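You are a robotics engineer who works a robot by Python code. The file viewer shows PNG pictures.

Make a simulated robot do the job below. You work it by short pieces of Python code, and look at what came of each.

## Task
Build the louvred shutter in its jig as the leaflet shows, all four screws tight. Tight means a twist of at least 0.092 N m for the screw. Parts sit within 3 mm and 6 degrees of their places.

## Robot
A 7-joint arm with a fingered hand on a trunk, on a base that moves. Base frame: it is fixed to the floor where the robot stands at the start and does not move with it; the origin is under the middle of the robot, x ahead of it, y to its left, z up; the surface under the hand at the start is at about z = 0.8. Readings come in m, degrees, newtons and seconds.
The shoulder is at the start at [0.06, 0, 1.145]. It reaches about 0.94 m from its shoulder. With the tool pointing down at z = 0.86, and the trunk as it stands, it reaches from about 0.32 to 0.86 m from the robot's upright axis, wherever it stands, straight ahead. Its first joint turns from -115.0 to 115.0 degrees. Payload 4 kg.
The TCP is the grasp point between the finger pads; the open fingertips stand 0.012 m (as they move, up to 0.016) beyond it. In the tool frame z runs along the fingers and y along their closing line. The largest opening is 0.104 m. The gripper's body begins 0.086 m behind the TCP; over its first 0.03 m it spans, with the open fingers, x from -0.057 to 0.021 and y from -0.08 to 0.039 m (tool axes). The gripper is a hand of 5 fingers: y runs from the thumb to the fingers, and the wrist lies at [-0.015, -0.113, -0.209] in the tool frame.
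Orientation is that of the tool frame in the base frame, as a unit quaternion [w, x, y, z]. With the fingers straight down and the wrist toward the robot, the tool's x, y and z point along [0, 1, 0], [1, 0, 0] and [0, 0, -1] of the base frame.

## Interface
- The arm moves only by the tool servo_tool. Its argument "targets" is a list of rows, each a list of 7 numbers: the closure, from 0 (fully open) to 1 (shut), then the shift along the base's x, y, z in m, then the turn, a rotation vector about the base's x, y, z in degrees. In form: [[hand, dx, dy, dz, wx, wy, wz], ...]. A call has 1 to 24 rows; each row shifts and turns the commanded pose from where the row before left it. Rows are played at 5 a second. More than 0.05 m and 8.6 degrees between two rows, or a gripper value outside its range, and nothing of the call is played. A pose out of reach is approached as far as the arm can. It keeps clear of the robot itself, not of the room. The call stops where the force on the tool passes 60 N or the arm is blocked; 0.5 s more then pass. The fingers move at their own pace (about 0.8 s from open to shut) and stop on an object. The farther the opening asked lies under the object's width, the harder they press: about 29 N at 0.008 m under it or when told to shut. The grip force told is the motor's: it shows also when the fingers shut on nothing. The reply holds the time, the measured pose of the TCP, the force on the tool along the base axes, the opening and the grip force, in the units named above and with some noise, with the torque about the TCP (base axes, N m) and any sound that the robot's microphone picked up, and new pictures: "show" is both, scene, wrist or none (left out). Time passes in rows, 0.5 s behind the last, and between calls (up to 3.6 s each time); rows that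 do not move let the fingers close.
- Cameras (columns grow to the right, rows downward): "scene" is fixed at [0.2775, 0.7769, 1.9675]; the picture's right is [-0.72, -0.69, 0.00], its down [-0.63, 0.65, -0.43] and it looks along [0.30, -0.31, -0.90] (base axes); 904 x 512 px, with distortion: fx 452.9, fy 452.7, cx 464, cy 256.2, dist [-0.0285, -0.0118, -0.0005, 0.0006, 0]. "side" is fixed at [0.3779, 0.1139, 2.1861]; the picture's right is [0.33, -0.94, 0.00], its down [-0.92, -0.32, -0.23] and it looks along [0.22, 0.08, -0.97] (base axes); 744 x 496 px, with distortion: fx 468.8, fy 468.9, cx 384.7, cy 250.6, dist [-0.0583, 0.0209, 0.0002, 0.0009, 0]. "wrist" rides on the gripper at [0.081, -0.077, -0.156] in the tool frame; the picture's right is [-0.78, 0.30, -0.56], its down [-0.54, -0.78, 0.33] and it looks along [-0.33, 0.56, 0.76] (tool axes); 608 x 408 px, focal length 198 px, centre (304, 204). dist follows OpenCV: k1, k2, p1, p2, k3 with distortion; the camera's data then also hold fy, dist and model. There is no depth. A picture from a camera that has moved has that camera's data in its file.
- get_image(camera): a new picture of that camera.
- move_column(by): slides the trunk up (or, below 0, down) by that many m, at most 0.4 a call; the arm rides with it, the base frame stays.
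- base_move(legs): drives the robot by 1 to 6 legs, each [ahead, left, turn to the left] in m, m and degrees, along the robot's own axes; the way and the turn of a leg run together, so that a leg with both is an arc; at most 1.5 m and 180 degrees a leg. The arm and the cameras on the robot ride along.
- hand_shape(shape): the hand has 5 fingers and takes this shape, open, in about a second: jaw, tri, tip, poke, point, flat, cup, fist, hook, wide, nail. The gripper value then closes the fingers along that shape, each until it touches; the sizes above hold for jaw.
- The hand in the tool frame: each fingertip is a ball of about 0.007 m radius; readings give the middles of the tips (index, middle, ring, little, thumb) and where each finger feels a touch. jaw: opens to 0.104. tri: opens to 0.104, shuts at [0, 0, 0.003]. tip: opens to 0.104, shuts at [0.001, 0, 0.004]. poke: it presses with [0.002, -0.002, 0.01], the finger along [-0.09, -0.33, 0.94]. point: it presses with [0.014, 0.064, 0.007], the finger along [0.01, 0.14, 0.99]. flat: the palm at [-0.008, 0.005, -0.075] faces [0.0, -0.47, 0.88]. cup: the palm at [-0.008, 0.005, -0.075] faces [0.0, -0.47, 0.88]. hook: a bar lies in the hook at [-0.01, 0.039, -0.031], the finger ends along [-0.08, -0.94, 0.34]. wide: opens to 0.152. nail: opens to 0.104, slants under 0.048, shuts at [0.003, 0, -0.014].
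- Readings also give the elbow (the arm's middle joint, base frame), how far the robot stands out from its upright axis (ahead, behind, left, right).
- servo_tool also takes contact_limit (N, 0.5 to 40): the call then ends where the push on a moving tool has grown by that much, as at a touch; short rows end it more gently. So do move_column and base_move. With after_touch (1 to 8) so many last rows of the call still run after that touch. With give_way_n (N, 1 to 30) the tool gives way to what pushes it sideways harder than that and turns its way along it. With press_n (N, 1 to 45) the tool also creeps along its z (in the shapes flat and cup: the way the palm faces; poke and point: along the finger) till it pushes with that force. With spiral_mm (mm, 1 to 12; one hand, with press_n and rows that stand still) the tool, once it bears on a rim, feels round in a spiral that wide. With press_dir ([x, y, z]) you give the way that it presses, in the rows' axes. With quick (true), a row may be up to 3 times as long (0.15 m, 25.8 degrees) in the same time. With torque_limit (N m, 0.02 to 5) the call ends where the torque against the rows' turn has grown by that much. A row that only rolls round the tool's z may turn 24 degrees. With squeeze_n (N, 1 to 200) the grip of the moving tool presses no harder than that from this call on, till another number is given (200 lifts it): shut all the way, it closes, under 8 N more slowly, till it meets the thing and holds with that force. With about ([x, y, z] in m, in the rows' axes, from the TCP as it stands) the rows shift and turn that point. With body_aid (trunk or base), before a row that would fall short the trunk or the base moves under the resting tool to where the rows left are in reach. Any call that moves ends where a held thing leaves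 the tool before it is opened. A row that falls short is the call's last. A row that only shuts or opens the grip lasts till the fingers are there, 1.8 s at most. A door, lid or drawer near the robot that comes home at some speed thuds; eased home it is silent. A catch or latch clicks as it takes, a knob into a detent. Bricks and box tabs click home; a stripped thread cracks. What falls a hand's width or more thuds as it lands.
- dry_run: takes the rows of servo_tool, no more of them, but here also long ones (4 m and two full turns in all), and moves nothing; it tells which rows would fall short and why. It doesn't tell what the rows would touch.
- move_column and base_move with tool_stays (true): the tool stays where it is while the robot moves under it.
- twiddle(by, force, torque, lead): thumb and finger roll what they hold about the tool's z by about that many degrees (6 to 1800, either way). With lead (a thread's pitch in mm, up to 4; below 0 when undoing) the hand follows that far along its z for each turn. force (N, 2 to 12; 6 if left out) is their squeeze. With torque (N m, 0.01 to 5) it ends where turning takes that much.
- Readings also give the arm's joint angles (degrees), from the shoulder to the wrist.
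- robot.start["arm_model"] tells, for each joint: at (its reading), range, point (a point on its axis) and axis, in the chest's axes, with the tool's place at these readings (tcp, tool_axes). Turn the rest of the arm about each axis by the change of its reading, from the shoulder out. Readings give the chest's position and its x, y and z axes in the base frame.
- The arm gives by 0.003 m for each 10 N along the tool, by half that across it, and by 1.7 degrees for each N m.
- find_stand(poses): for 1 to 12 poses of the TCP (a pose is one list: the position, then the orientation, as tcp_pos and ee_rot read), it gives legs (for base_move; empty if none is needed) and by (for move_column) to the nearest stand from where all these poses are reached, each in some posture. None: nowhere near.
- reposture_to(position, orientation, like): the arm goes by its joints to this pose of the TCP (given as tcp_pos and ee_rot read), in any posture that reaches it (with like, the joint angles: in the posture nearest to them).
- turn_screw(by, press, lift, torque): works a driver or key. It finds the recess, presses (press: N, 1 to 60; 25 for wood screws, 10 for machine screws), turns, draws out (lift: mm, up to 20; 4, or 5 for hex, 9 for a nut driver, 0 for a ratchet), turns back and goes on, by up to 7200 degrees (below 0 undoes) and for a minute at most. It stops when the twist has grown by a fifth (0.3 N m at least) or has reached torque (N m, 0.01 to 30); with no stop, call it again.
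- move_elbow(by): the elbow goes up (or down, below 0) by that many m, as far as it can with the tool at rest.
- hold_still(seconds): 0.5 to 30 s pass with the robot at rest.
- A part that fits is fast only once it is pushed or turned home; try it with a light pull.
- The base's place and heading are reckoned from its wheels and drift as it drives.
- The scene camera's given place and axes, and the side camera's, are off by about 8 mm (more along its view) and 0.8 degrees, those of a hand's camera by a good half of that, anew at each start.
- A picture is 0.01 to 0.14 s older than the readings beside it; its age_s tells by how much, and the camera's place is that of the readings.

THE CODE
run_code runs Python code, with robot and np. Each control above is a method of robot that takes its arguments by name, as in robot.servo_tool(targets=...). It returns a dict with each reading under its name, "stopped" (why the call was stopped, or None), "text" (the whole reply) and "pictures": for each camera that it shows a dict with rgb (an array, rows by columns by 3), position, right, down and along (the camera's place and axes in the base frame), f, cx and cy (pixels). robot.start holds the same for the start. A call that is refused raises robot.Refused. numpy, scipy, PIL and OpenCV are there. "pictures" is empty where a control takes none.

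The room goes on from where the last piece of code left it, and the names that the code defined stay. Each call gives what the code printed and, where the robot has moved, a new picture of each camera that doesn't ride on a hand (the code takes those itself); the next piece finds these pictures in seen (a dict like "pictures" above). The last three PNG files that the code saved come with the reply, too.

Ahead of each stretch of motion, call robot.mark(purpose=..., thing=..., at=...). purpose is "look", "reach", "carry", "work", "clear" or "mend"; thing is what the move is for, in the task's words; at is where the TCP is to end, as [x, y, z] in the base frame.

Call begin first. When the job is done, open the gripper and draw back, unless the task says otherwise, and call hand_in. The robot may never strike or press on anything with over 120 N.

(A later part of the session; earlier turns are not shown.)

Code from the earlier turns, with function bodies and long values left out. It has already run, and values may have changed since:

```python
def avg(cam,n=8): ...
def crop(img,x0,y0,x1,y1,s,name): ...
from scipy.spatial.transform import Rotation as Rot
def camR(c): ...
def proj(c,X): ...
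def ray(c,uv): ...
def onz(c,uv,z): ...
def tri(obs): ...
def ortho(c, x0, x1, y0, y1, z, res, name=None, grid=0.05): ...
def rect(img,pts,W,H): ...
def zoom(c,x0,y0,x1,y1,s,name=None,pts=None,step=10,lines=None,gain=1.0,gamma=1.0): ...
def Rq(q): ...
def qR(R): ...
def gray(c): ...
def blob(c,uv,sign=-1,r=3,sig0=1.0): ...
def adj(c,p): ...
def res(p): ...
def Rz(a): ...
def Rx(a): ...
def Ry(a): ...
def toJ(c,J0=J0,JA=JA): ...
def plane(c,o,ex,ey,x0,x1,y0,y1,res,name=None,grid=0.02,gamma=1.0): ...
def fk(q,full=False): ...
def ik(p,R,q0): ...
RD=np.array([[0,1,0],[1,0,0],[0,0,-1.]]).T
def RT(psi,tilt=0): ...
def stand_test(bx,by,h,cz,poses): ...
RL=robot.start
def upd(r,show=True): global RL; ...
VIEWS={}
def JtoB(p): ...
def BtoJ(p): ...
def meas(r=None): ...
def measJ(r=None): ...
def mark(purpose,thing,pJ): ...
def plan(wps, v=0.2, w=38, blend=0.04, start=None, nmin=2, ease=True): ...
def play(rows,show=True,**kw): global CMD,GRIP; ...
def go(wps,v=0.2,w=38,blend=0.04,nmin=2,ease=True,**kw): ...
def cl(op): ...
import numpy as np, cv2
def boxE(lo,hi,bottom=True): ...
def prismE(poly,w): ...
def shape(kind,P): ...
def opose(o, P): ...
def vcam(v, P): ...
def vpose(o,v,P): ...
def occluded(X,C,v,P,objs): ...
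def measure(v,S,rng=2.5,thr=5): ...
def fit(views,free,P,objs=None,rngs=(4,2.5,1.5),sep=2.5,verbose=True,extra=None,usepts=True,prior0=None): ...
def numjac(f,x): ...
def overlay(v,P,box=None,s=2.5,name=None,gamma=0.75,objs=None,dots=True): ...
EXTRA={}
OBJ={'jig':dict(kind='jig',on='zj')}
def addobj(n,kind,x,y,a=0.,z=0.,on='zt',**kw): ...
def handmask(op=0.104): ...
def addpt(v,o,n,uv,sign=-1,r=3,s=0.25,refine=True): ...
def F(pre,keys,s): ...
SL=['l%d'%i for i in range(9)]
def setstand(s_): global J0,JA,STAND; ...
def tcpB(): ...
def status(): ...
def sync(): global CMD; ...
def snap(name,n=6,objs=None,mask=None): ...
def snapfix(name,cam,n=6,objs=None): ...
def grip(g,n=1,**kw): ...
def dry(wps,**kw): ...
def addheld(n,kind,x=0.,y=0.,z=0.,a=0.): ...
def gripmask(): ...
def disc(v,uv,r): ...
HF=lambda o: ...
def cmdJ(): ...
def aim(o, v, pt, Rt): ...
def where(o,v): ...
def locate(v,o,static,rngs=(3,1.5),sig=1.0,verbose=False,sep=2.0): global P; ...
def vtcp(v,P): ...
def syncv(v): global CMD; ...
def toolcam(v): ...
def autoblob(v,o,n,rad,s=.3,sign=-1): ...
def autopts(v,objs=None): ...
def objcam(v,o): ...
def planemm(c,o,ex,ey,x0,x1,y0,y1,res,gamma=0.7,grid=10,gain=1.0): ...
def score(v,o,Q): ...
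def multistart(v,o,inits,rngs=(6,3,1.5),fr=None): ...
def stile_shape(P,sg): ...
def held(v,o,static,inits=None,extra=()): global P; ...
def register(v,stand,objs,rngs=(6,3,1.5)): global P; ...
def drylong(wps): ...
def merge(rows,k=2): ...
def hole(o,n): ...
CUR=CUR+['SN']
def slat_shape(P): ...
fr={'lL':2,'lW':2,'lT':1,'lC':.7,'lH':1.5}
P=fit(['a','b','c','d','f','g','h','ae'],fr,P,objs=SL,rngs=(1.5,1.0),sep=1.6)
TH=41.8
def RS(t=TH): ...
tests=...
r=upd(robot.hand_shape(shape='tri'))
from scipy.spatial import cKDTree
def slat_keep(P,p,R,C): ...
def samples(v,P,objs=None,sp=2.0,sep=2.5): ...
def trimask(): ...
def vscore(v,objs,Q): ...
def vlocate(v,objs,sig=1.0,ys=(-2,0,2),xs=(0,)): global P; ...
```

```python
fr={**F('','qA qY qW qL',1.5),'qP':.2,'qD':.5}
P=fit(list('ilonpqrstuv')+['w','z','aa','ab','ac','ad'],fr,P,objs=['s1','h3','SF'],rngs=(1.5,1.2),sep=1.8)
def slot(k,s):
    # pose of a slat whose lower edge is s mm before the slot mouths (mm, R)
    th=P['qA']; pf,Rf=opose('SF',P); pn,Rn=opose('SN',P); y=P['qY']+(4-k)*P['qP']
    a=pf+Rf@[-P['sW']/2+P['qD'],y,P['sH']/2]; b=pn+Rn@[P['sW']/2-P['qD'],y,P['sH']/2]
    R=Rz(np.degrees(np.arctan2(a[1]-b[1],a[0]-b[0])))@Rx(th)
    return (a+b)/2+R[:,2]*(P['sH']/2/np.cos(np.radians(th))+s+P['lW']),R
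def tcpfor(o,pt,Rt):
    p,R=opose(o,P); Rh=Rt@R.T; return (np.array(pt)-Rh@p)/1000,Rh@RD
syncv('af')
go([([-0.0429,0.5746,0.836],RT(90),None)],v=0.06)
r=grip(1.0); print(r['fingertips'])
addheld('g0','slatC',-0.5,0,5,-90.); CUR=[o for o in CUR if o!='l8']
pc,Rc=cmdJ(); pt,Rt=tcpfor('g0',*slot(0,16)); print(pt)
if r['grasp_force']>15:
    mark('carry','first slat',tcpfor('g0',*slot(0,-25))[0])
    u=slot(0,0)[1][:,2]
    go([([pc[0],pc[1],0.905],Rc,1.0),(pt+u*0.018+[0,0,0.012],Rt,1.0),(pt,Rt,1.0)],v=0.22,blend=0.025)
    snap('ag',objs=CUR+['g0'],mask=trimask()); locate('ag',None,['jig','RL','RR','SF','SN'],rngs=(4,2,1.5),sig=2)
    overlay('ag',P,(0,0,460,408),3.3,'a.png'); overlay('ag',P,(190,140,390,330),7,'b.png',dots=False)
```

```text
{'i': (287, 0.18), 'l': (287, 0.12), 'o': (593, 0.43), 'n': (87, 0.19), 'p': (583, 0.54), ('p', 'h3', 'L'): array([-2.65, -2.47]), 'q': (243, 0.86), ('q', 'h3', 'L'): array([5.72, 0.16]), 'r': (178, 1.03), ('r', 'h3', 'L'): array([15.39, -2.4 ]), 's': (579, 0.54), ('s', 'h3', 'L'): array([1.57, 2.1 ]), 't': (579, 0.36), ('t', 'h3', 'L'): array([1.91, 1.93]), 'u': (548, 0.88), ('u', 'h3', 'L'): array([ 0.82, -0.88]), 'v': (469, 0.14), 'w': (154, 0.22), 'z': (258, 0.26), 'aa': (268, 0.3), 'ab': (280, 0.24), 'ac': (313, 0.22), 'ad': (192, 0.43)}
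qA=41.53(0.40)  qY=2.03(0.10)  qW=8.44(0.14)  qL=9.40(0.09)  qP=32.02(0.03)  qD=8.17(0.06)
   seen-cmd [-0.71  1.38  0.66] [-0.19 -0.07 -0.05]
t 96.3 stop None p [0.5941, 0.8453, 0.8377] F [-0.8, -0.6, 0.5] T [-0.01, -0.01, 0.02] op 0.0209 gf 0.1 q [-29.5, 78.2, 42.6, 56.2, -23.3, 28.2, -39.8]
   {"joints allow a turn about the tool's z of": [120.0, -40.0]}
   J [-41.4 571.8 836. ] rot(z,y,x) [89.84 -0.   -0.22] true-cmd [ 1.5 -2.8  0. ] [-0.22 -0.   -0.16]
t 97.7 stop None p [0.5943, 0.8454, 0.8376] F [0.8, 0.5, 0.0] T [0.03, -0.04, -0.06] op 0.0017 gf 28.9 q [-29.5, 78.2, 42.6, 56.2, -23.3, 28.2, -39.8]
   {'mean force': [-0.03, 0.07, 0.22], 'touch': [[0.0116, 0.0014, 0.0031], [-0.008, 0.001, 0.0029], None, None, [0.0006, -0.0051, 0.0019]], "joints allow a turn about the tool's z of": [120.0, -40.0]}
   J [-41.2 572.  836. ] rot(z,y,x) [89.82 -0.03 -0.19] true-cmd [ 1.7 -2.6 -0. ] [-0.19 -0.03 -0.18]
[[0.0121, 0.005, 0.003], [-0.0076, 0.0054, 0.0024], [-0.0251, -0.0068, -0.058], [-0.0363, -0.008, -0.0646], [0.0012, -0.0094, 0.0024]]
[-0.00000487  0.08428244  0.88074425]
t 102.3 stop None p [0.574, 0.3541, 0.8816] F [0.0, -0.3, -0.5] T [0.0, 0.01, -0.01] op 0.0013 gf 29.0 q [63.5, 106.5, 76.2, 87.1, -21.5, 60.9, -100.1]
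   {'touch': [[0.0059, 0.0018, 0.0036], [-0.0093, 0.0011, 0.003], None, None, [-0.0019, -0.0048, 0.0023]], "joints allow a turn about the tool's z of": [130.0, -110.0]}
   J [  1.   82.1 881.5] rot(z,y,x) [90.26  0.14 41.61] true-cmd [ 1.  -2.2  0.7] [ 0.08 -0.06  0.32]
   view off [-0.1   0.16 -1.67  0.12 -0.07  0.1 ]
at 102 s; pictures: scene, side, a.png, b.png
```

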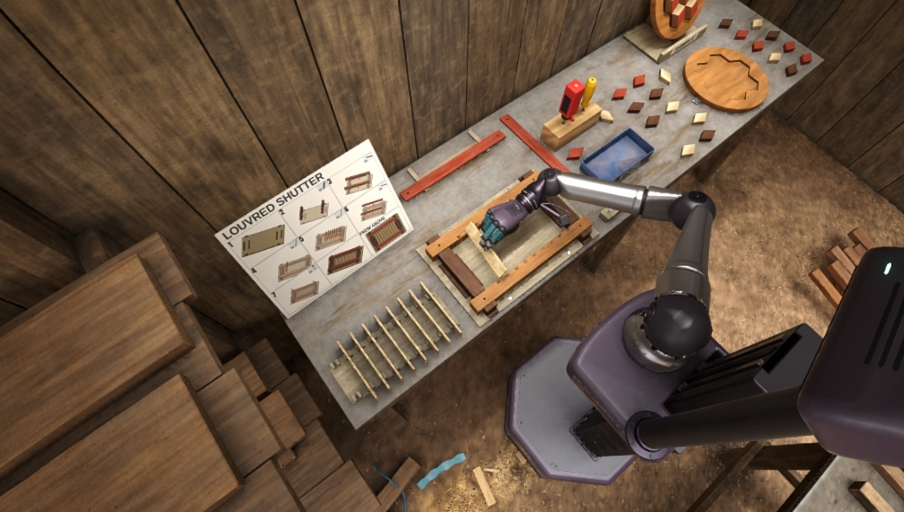

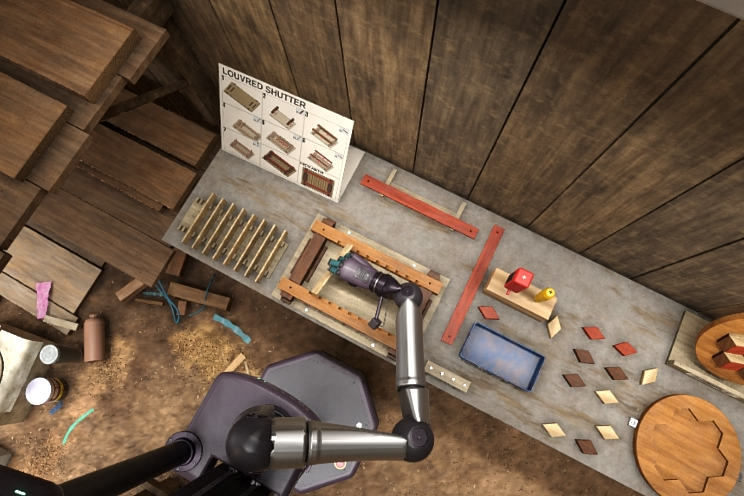

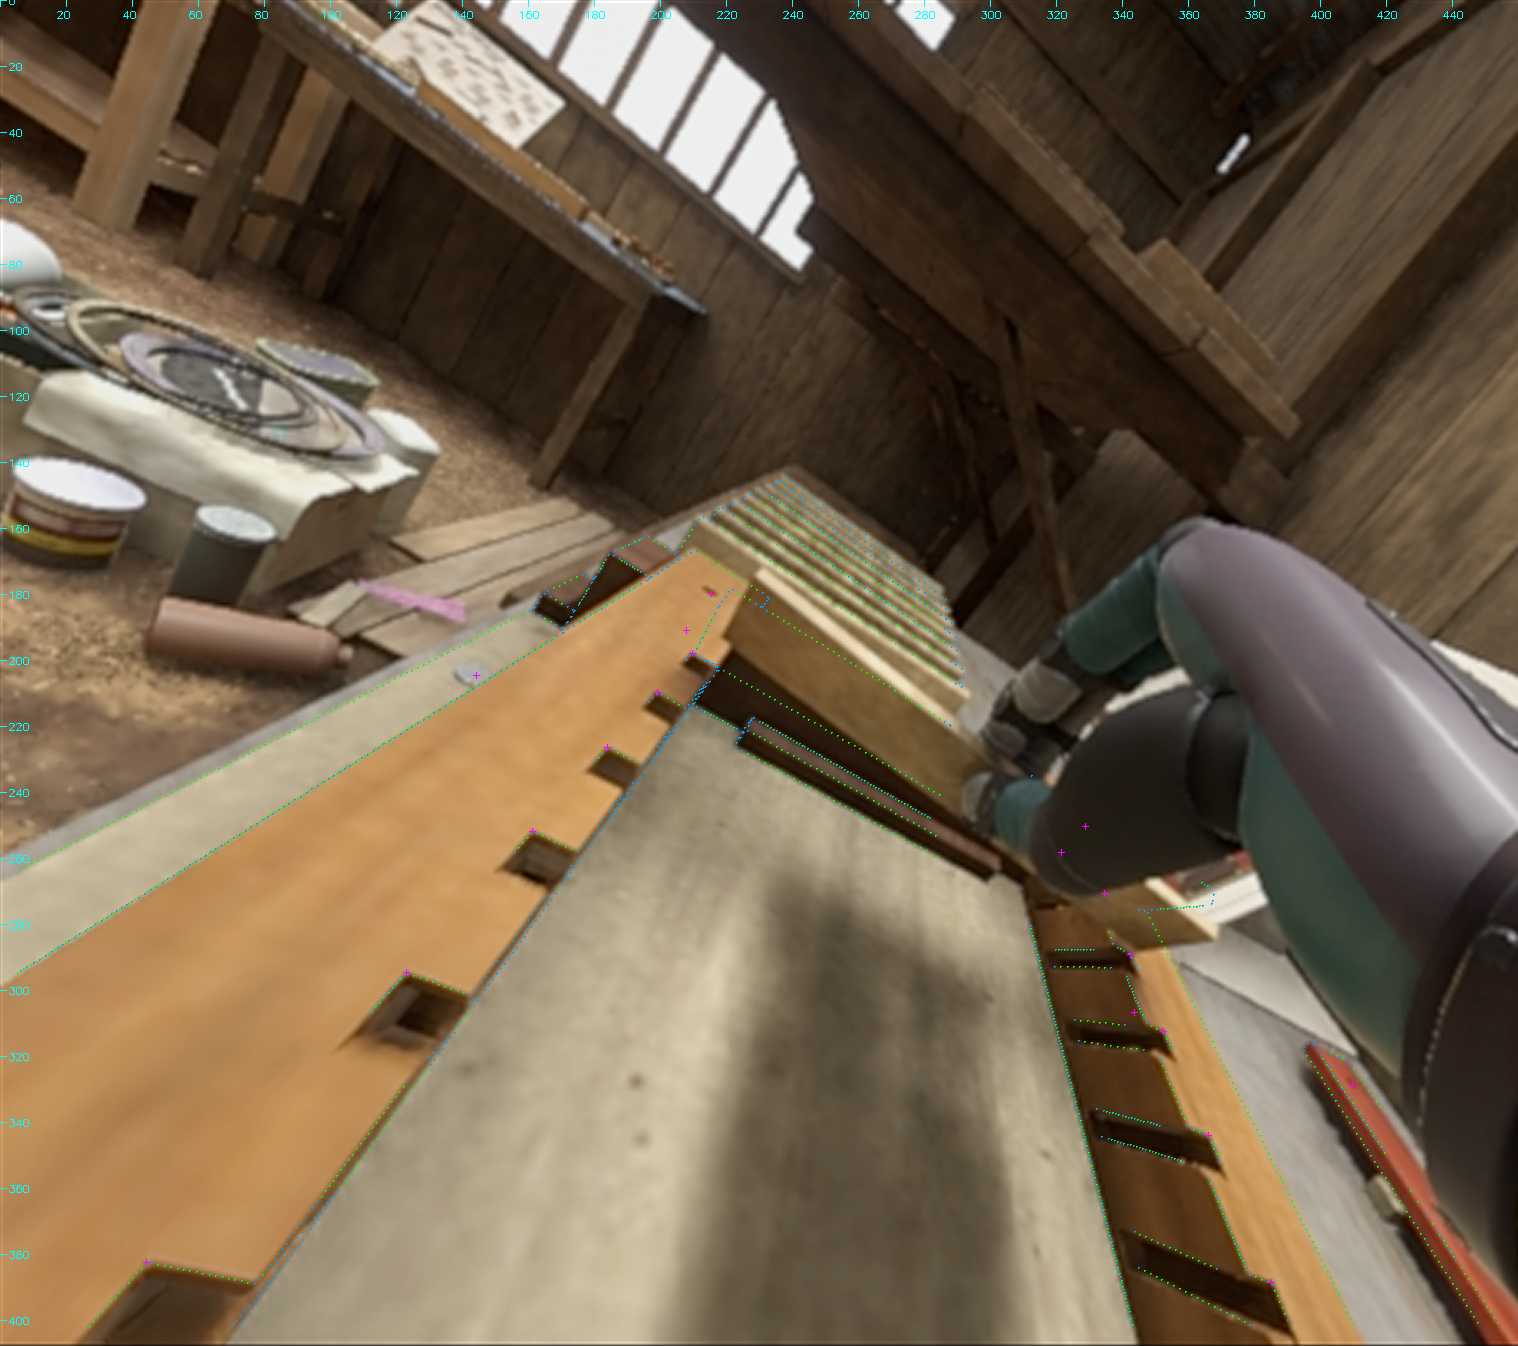

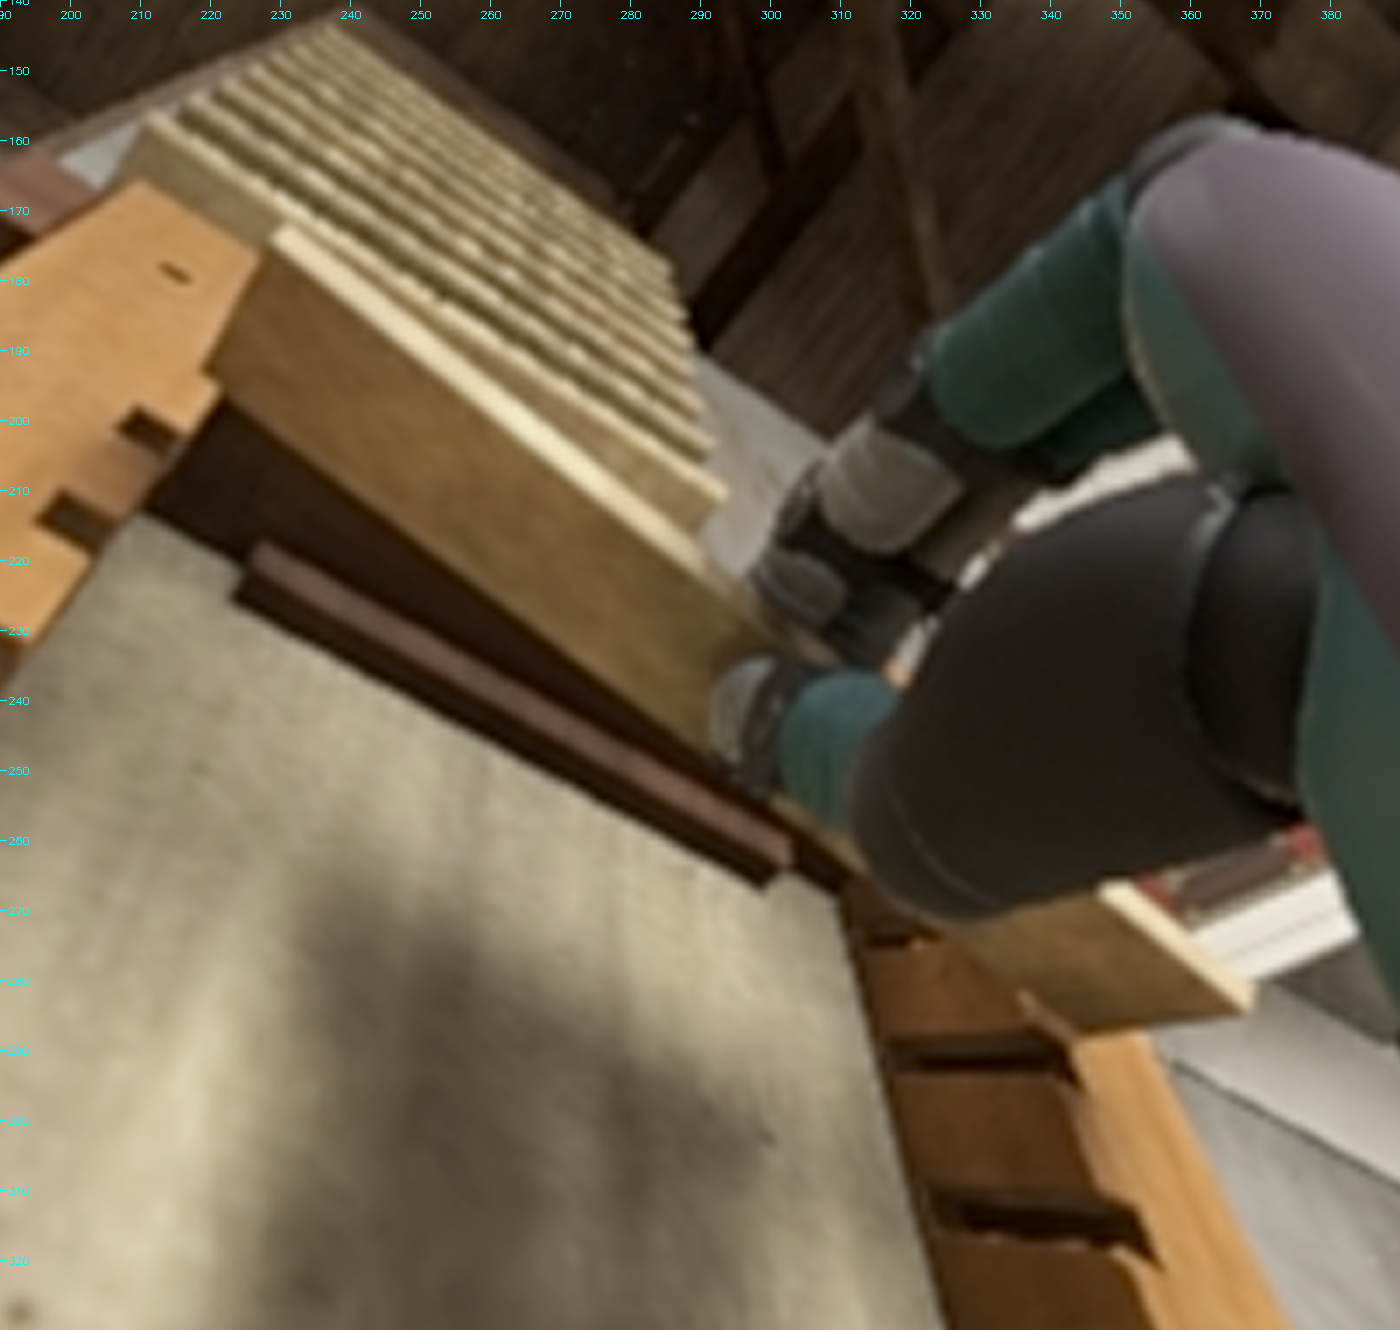

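```python
_slat=slat_shape
def slat_shape2(P):
    E,B,_=_slat(P); t,c,h,W,L=P['lT']/2,P['lC'],P['lH'],P['lW'],P['lL']/2
    return E,B,{'tn':np.array([-L,0,0.]),'bn':np.array([-L,-t,-W+h]),'tf':np.array([L,0,0.]),'bf':np.array([L,-t,-W+h])}
EXTRA['slatC']=slat_shape2
for n,uv in dict(tn=(229.8,173),bn=(219.3,192.8),tf=(368.7,282),bf=(342,288.5)).items(): addpt('ag','g0',n,uv,s=.7,refine=False)
SF_=lambda o:{**F(o,'x y z',3),o+'.a':8,**F(o,'rx ry',5)}
P=fit(['ag'],SF_('g0'),P,objs=['g0'],rngs=(0.2,0.2,2,1.5),sep=2.0)
VIEWS['ag']['pts']={}
P=fit(['ag'],{**SF_('g0'),'lW':2},P,objs=['g0'],rngs=(1.5,),sep=2.0)
fr={**F('','qA qY qW qL',1.5),'qP':.2,'qD':.5,'sH':.5,'sW':.5,**F('SF','x y z',.5),**F('SN','x y z',.5),'SF.a':.1,'SN.a':.1}
vv=['i','l','o','w','z','aa','ab','ac','ad','ag']
for v in vv: fr.update({**F('v'+v,'x y z',.5),**F('v'+v,'rx ry rz',.06)})
P=fit(vv,fr,P,objs=['s1','SF','SN','jig','RL'],rngs=(1.5,1.2),sep=1.8)
where('g0','ag')
overlay('ag',P,(190,140,390,330),7,'a.png'); overlay('ag',P,(290,270,430,408),9,'b.png'); overlay('ag',P,(10,230,200,408),7,'c.png')
```

```text
{'ag': (94, 0.11), ('ag', 'g0', 'bf'): array([ 2.78, -0.06])}
g0.x=0.35(0.74)  g0.y=-2.01(0.46)  g0.z=3.40(1.09)  g0.a=-98.10(0.49)  g0.rx=-5.33(0.60)  g0.ry=-1.84(0.85)
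{'ag': (94, 0.08)}
g0.x=0.23(0.89)  g0.y=-1.91(0.64)  g0.z=3.90(1.36)  g0.a=-98.09(0.65)  g0.rx=-4.80(1.40)  g0.ry=-2.13(1.10)  lW=36.02(1.38)
{'i': (593, 0.24), 'l': (577, 0.15), 'o': (615, 0.12), 'w': (556, 0.26), 'z': (807, 0.34), 'aa': (814, 0.28), ('aa', 'RL', 'L'): array([ 0.72, -0.86]), 'ab': (812, 0.27), ('ab', 'jig', 'NR'): array([ 1.4 , -2.09]), 'ac': (890, 0.25), 'ad': (807, 0.28), 'ag': (760, 0.29)}
qA=41.52(0.45)  qY=1.84(0.17)  qW=8.62(0.16)  qL=9.25(0.15)  qP=32.01(0.04)  qD=8.03(0.06)  sH=34.60(0.09)  sW=35.21(0.09)  SF.x=98.23(0.19)  SF.y=-0.02(0.12)  SF.z=0.28(0.16)  SN.x=-97.96(0.12)  SN.y=0.18(0.19)  SN.z=0.55(0.18)  SF.a=0.07(0.05)  SN.a=0.07(0.05)  vi.x=-0.17(0.19)  vi.y=-0.96(0.23)  vi.z=-0.51(0.17)  vi.rx=-0.03(0.04)  vi.ry=-0.02(0.05)  vi.rz=0.10(0.03)  vl.x=0.44(0.16)  vl.y=0.52(0.22)  vl.z=0.32(0.15)  vl.rx=-0.12(0.04)  vl.ry=0.07(0.05)  vl.rz=0.06(0.03)  vo.x=-0.50(0.20)  vo.y=-1.49(0.23)  vo.z=-0.29(0.15)  vo.rx=-0.00(0.04)  vo.ry=0.00(0.05)  vo.rz=-0.01(0.03)  vw.x=0.71(0.34)  vw.y=-0.97(0.33)  vw.z=-0.28(0.28)  vw.rx=-0.11(0.04)  vw.ry=-0.01(0.04)  vw.rz=-0.10(0.04)  vz.x=-0.30(0.18)  vz.y=2.94(0.22)  vz.z=-0.67(0.21)  vz.rx=0.06(0.04)  vz.ry=0.10(0.04)  vz.rz=0.03(0.03)  vaa.x=-0.48(0.18)  vaa.y=2.24(0.21)  vaa.z=0.72(0.20)  vaa.rx=0.03(0.04)  vaa.ry=0.14(0.04)  vaa.rz=0.09(0.03)  vab.x=-1.00(0.15)  vab.y=1.79(0.21)  vab.z=-0.46(0.19)  vab.rx=-0.02(0.04)  vab.ry=0.08(0.04)  vab.rz=0.14(0.03)  vac.x=-2.01(0.12)  vac.y=1.28(0.19)  vac.z=-0.23(0.16)  vac.rx=-0.07(0.04)  vac.ry=0.05(0.04)  vac.rz=0.14(0.03)  vad.x=-0.91(0.25)  vad.y=2.70(0.26)  vad.z=-1.78(0.21)  vad.rx=-0.06(0.04)  vad.ry=0.10(0.05)  vad.rz=0.00(0.03)  vag.x=-0.11(0.19)  vag.y=0.27(0.20)  vag.z=-1.68(0.18)  vag.rx=0.11(0.04)  vag.ry=-0.06(0.04)  vag.rz=0.08(0.04)
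   g0 at [  2.61  80.15 883.24] rot z,y,x [-7.88 -1.31 36.67]
at 102 s; pictures: a.png, b.png, c.png
```

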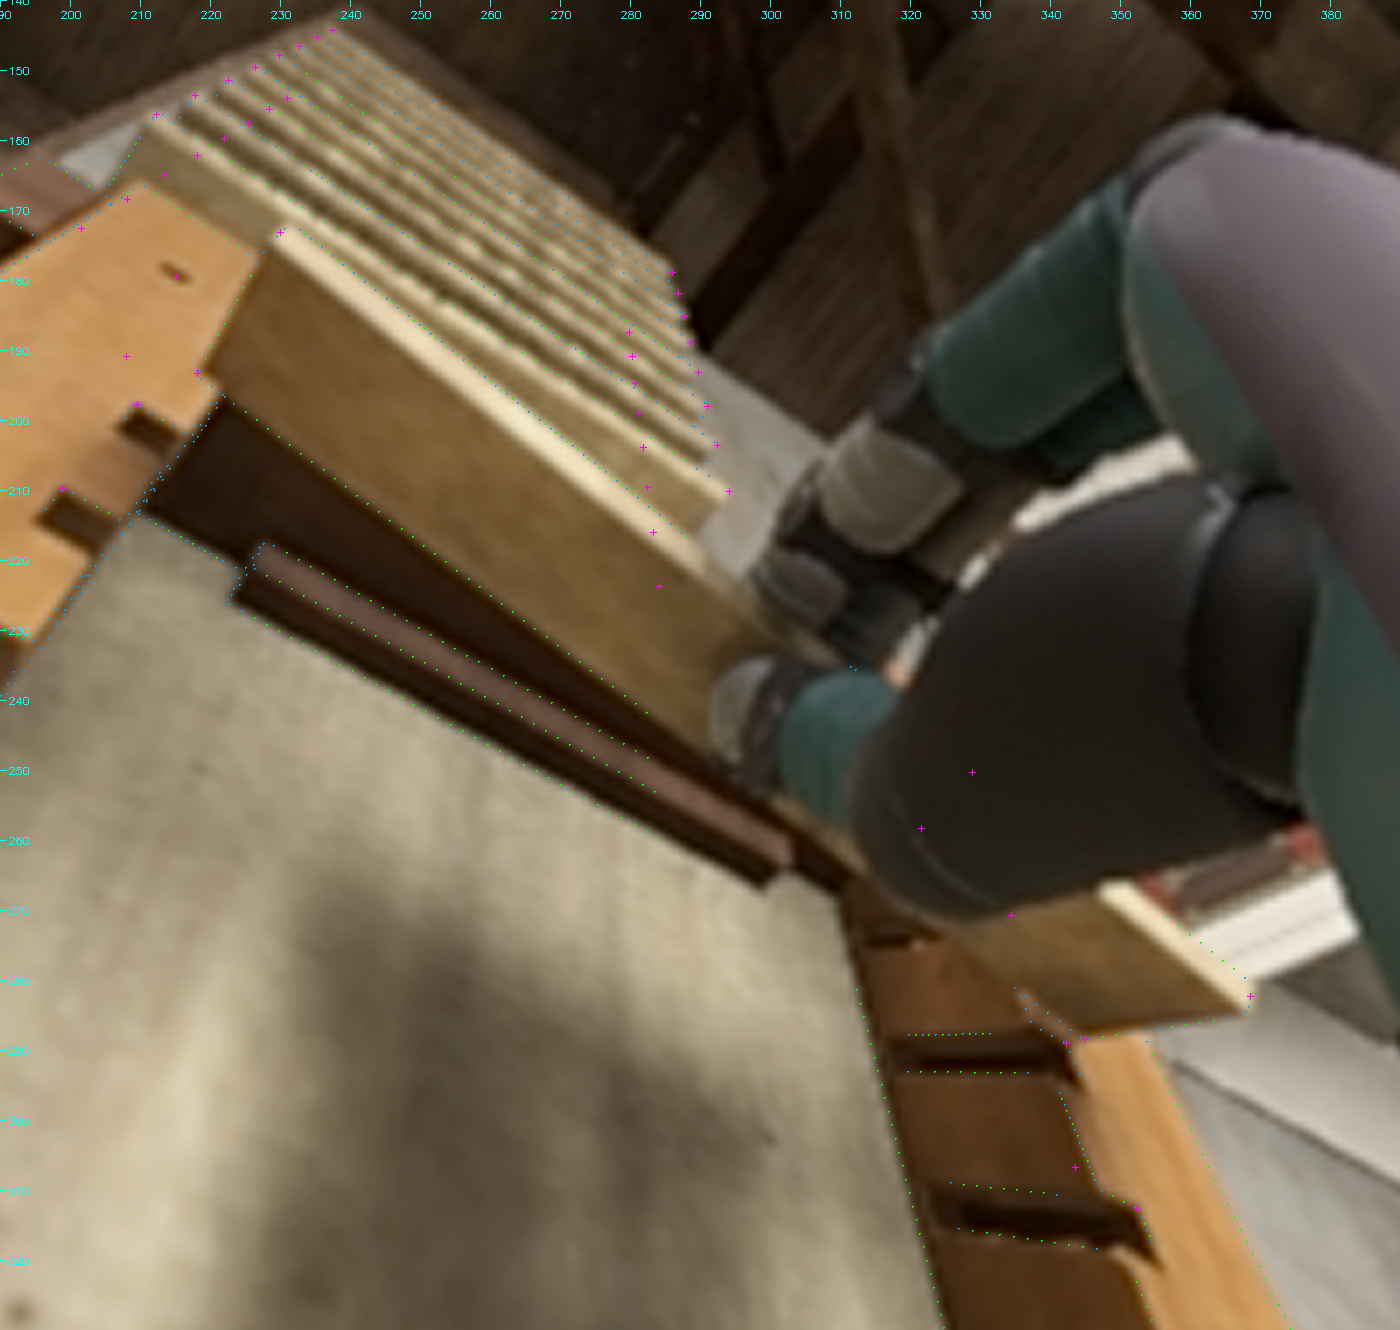

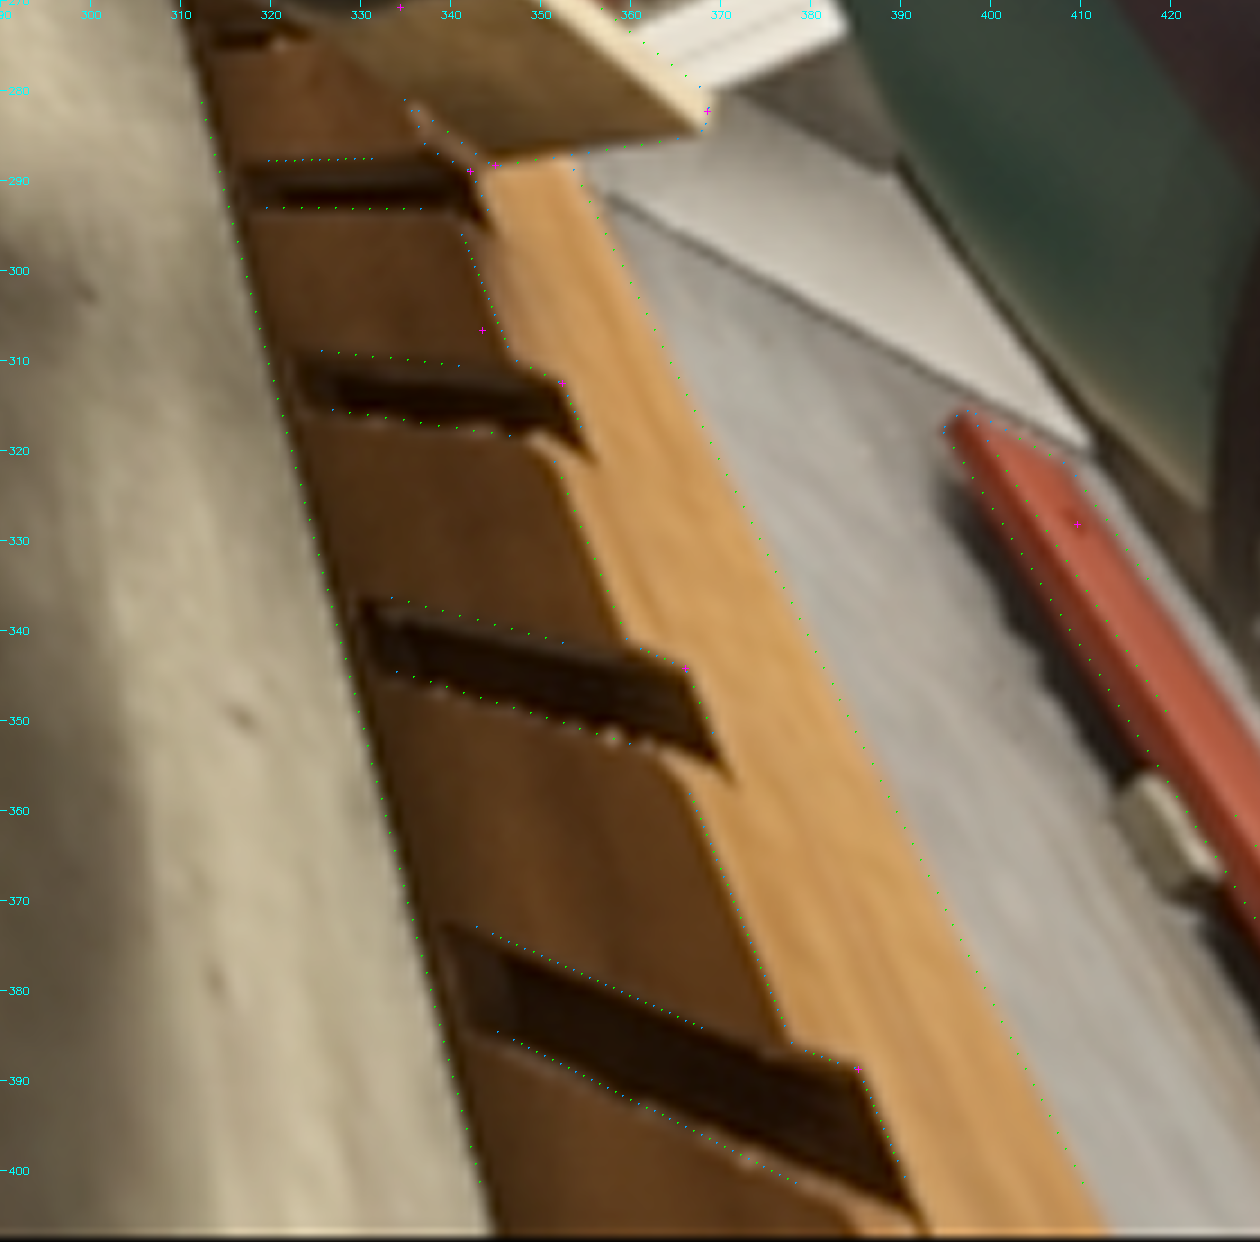

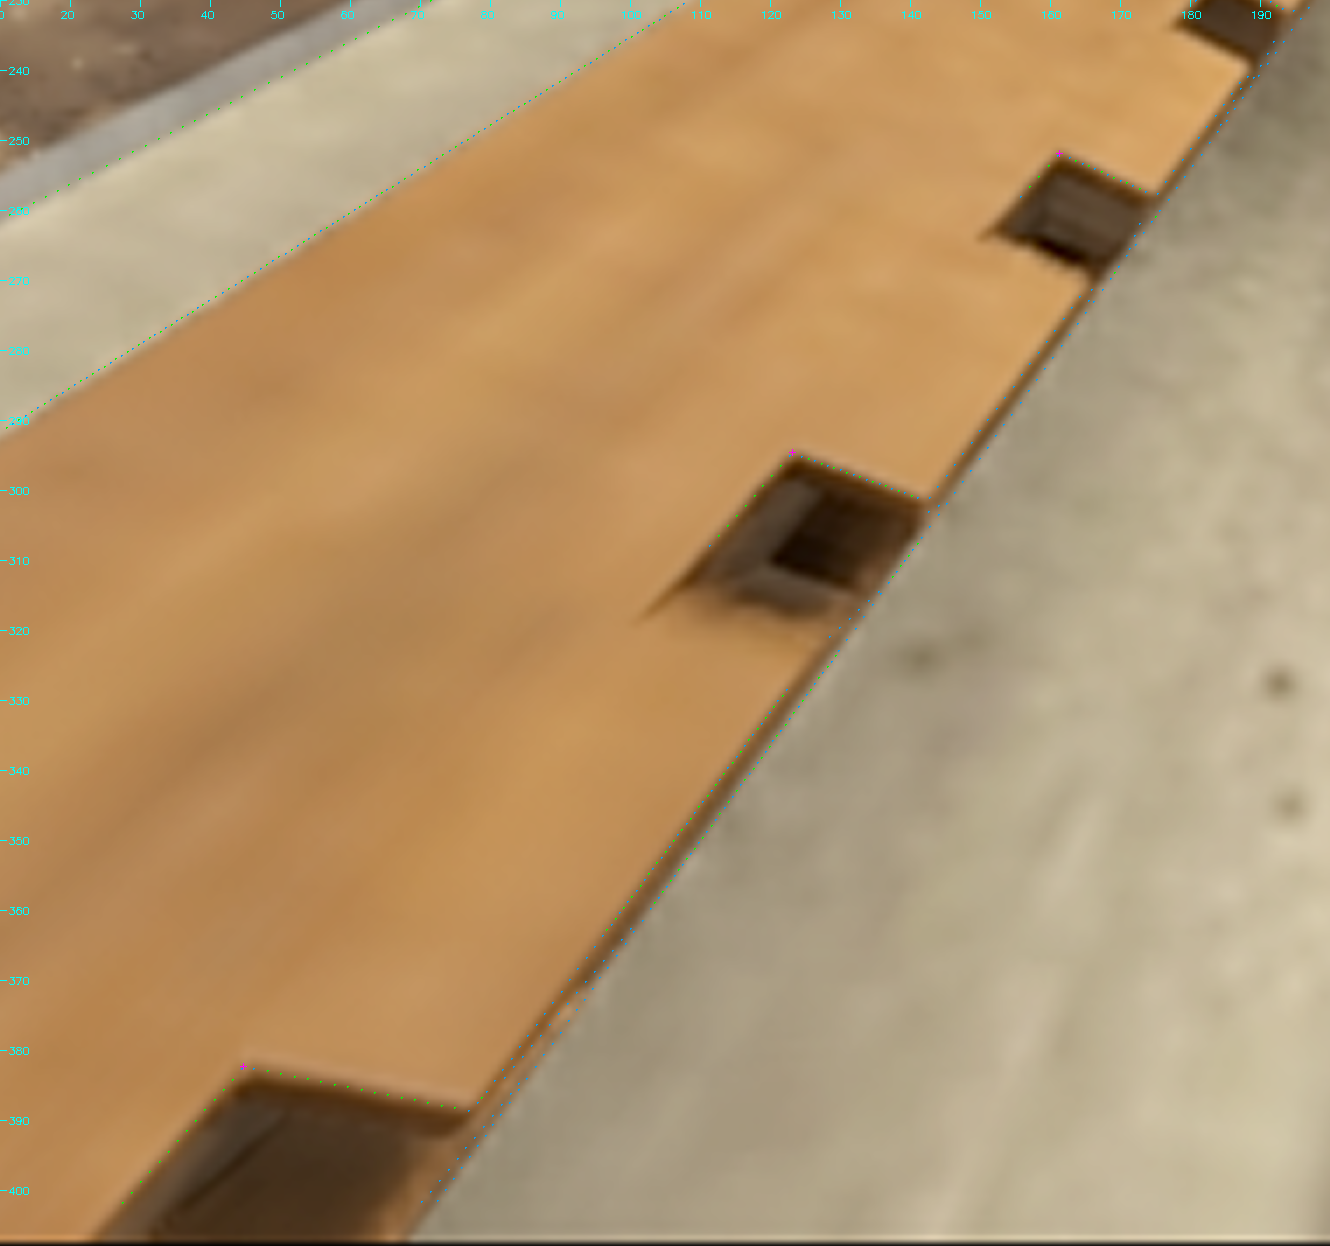

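```python
_keep=slat_keep
def slat_keep2(P,p,R,C):
    k=_keep(P,p,R,C)
    if abs(R[2,2])<0.95 and 21 not in k: k=k+[21]
    return k
slat_keep=slat_keep2
def trimask():
    m=np.zeros((408,608),np.uint8)
    cv2.fillPoly(m,[np.int32([(293,219),(300,203),(318,182),(360,154),(385,158),(485,226),(530,220),(608,240),(608,408),(460,408),(420,350),(418,328),(385,285),(373,261),(345,268),(328,274),(316,270),(306,260),(289,250),(288,236),(294,228)])],1)
    return m
VIEWS['ag']['mask']=trimask()
def corners(o,v,k):
    p,R=vpose(o,v,P); p0,R0=slot(k,0); b0=p0-R0[:,2]*P['lW']
    out=[R0.T@(p+R@[sx*P['lL']/2,0,-P['lW']]-b0) for sx in(-1,1)]
    e=Rot.from_matrix(R0.T@R).as_euler('zyx',degrees=True)
    print('   lower corners vs slot mouths: along %.2f | near n %.2f s %.2f | far n %.2f s %.2f | yaw %.2f pitch %.2f roll %.2f'%((out[0][0]+out[1][0])/2,out[0][1],out[0][2],out[1][1],out[1][2],*e))
    return (out[0][0]+out[1][0])/2,out[0][1],out[0][2],out[1][1],out[1][2],e[2]
P=fit(['ag'],SF_('g0'),P,objs=['g0'],rngs=(1.5,1.2),sep=2.0); corners('g0','ag',0)
syncv('ag')
p1,R1=aim('g0','ag',*slot(0,9))
go([(p1,R1,1.0)],v=0.03,w=12,nmin=4); print(RL['fingertips'])
FR=['jig','RL','RR','SF','SN']
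snap('ah',objs=CUR+['g0'],mask=trimask()); locate('ah',None,FR,rngs=(3,1.5),sig=1.5)
P=multistart('ah','g0',[dict(a=a) for a in(-100,-98,-96)],rngs=(3,1.5,1.2),fr=SF_('g0')); corners('g0','ah',0)
overlay('ah',P,(190,140,390,330),7,'a.png')
Dh=snapfix('Dh','side',objs=FR+['g0']); Dh['tcpview']='ah'
Sh=snapfix('Sh','scene',objs=FR+['g0']); Sh['tcpview']='ah'
overlay('Dh',P,(295,225,375,305),12,'b.png'); overlay('Sh',P,(450,210,530,290),12,'c.png')
```

```text
{'ag': (159, 0.08)}
g0.x=0.14(0.84)  g0.y=-1.96(0.56)  g0.z=3.94(1.31)  g0.a=-98.07(0.59)  g0.rx=-4.73(0.57)  g0.ry=-1.99(0.99)
   lower corners vs slot mouths: along 3.46 | near n 7.71 s 12.49 | far n -15.62 s 17.87 | yaw -7.78 pitch -1.13 roll -4.75
   seen-cmd [ 0.69 -1.72 -0.57] [ 0.19 -0.12  0.39]
t 104.0 stop None p [0.5714, 0.3582, 0.8769] F [0.6, -0.5, 0.9] T [0.02, 0.08, 0.0] op 0.0 gf 29.0 q [60.5, 110.0, 77.9, 81.4, -20.7, 69.8, -106.9]
   {'touch': [[0.0094, 0.0007, 0.0025], [-0.0079, 0.0032, 0.0029], None, None, [-0.0014, -0.0039, 0.0029]], "joints allow a turn about the tool's z of": [150.0, -100.0]}
   J [ -1.2  87.8 876.9] rot(z,y,x) [97.56  1.98 46.25] true-cmd [0.9 0.5 0.6] [-0.02  0.36 -0.29]
[[0.0089, 0.0051, 0.0041], [-0.0084, 0.0062, 0.0032], [-0.0253, -0.0035, -0.0657], [-0.0361, -0.0061, -0.0705], [-0.0022, -0.0093, 0.0018]]
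   view off [-1.27 -0.15 -0.92 -0.2  -0.01 -0.05]
     [ -1.55  -0.27   4.83 -98.93  -5.58  -0.43] [ 29. 146.]
     [ -1.09  -0.57   5.95 -96.82  -6.91  -0.8 ] [ 54. 159.]
     [  0.12  -1.66   6.03 -94.42  -8.82   1.47] [ 44. 129.]
   lower corners vs slot mouths: along -1.99 | near n -4.90 s 11.89 | far n -2.31 s 8.46 | yaw 0.89 pitch 1.09 roll -2.38
at 104 s; pictures: scene, side, a.png, b.png, c.png
```

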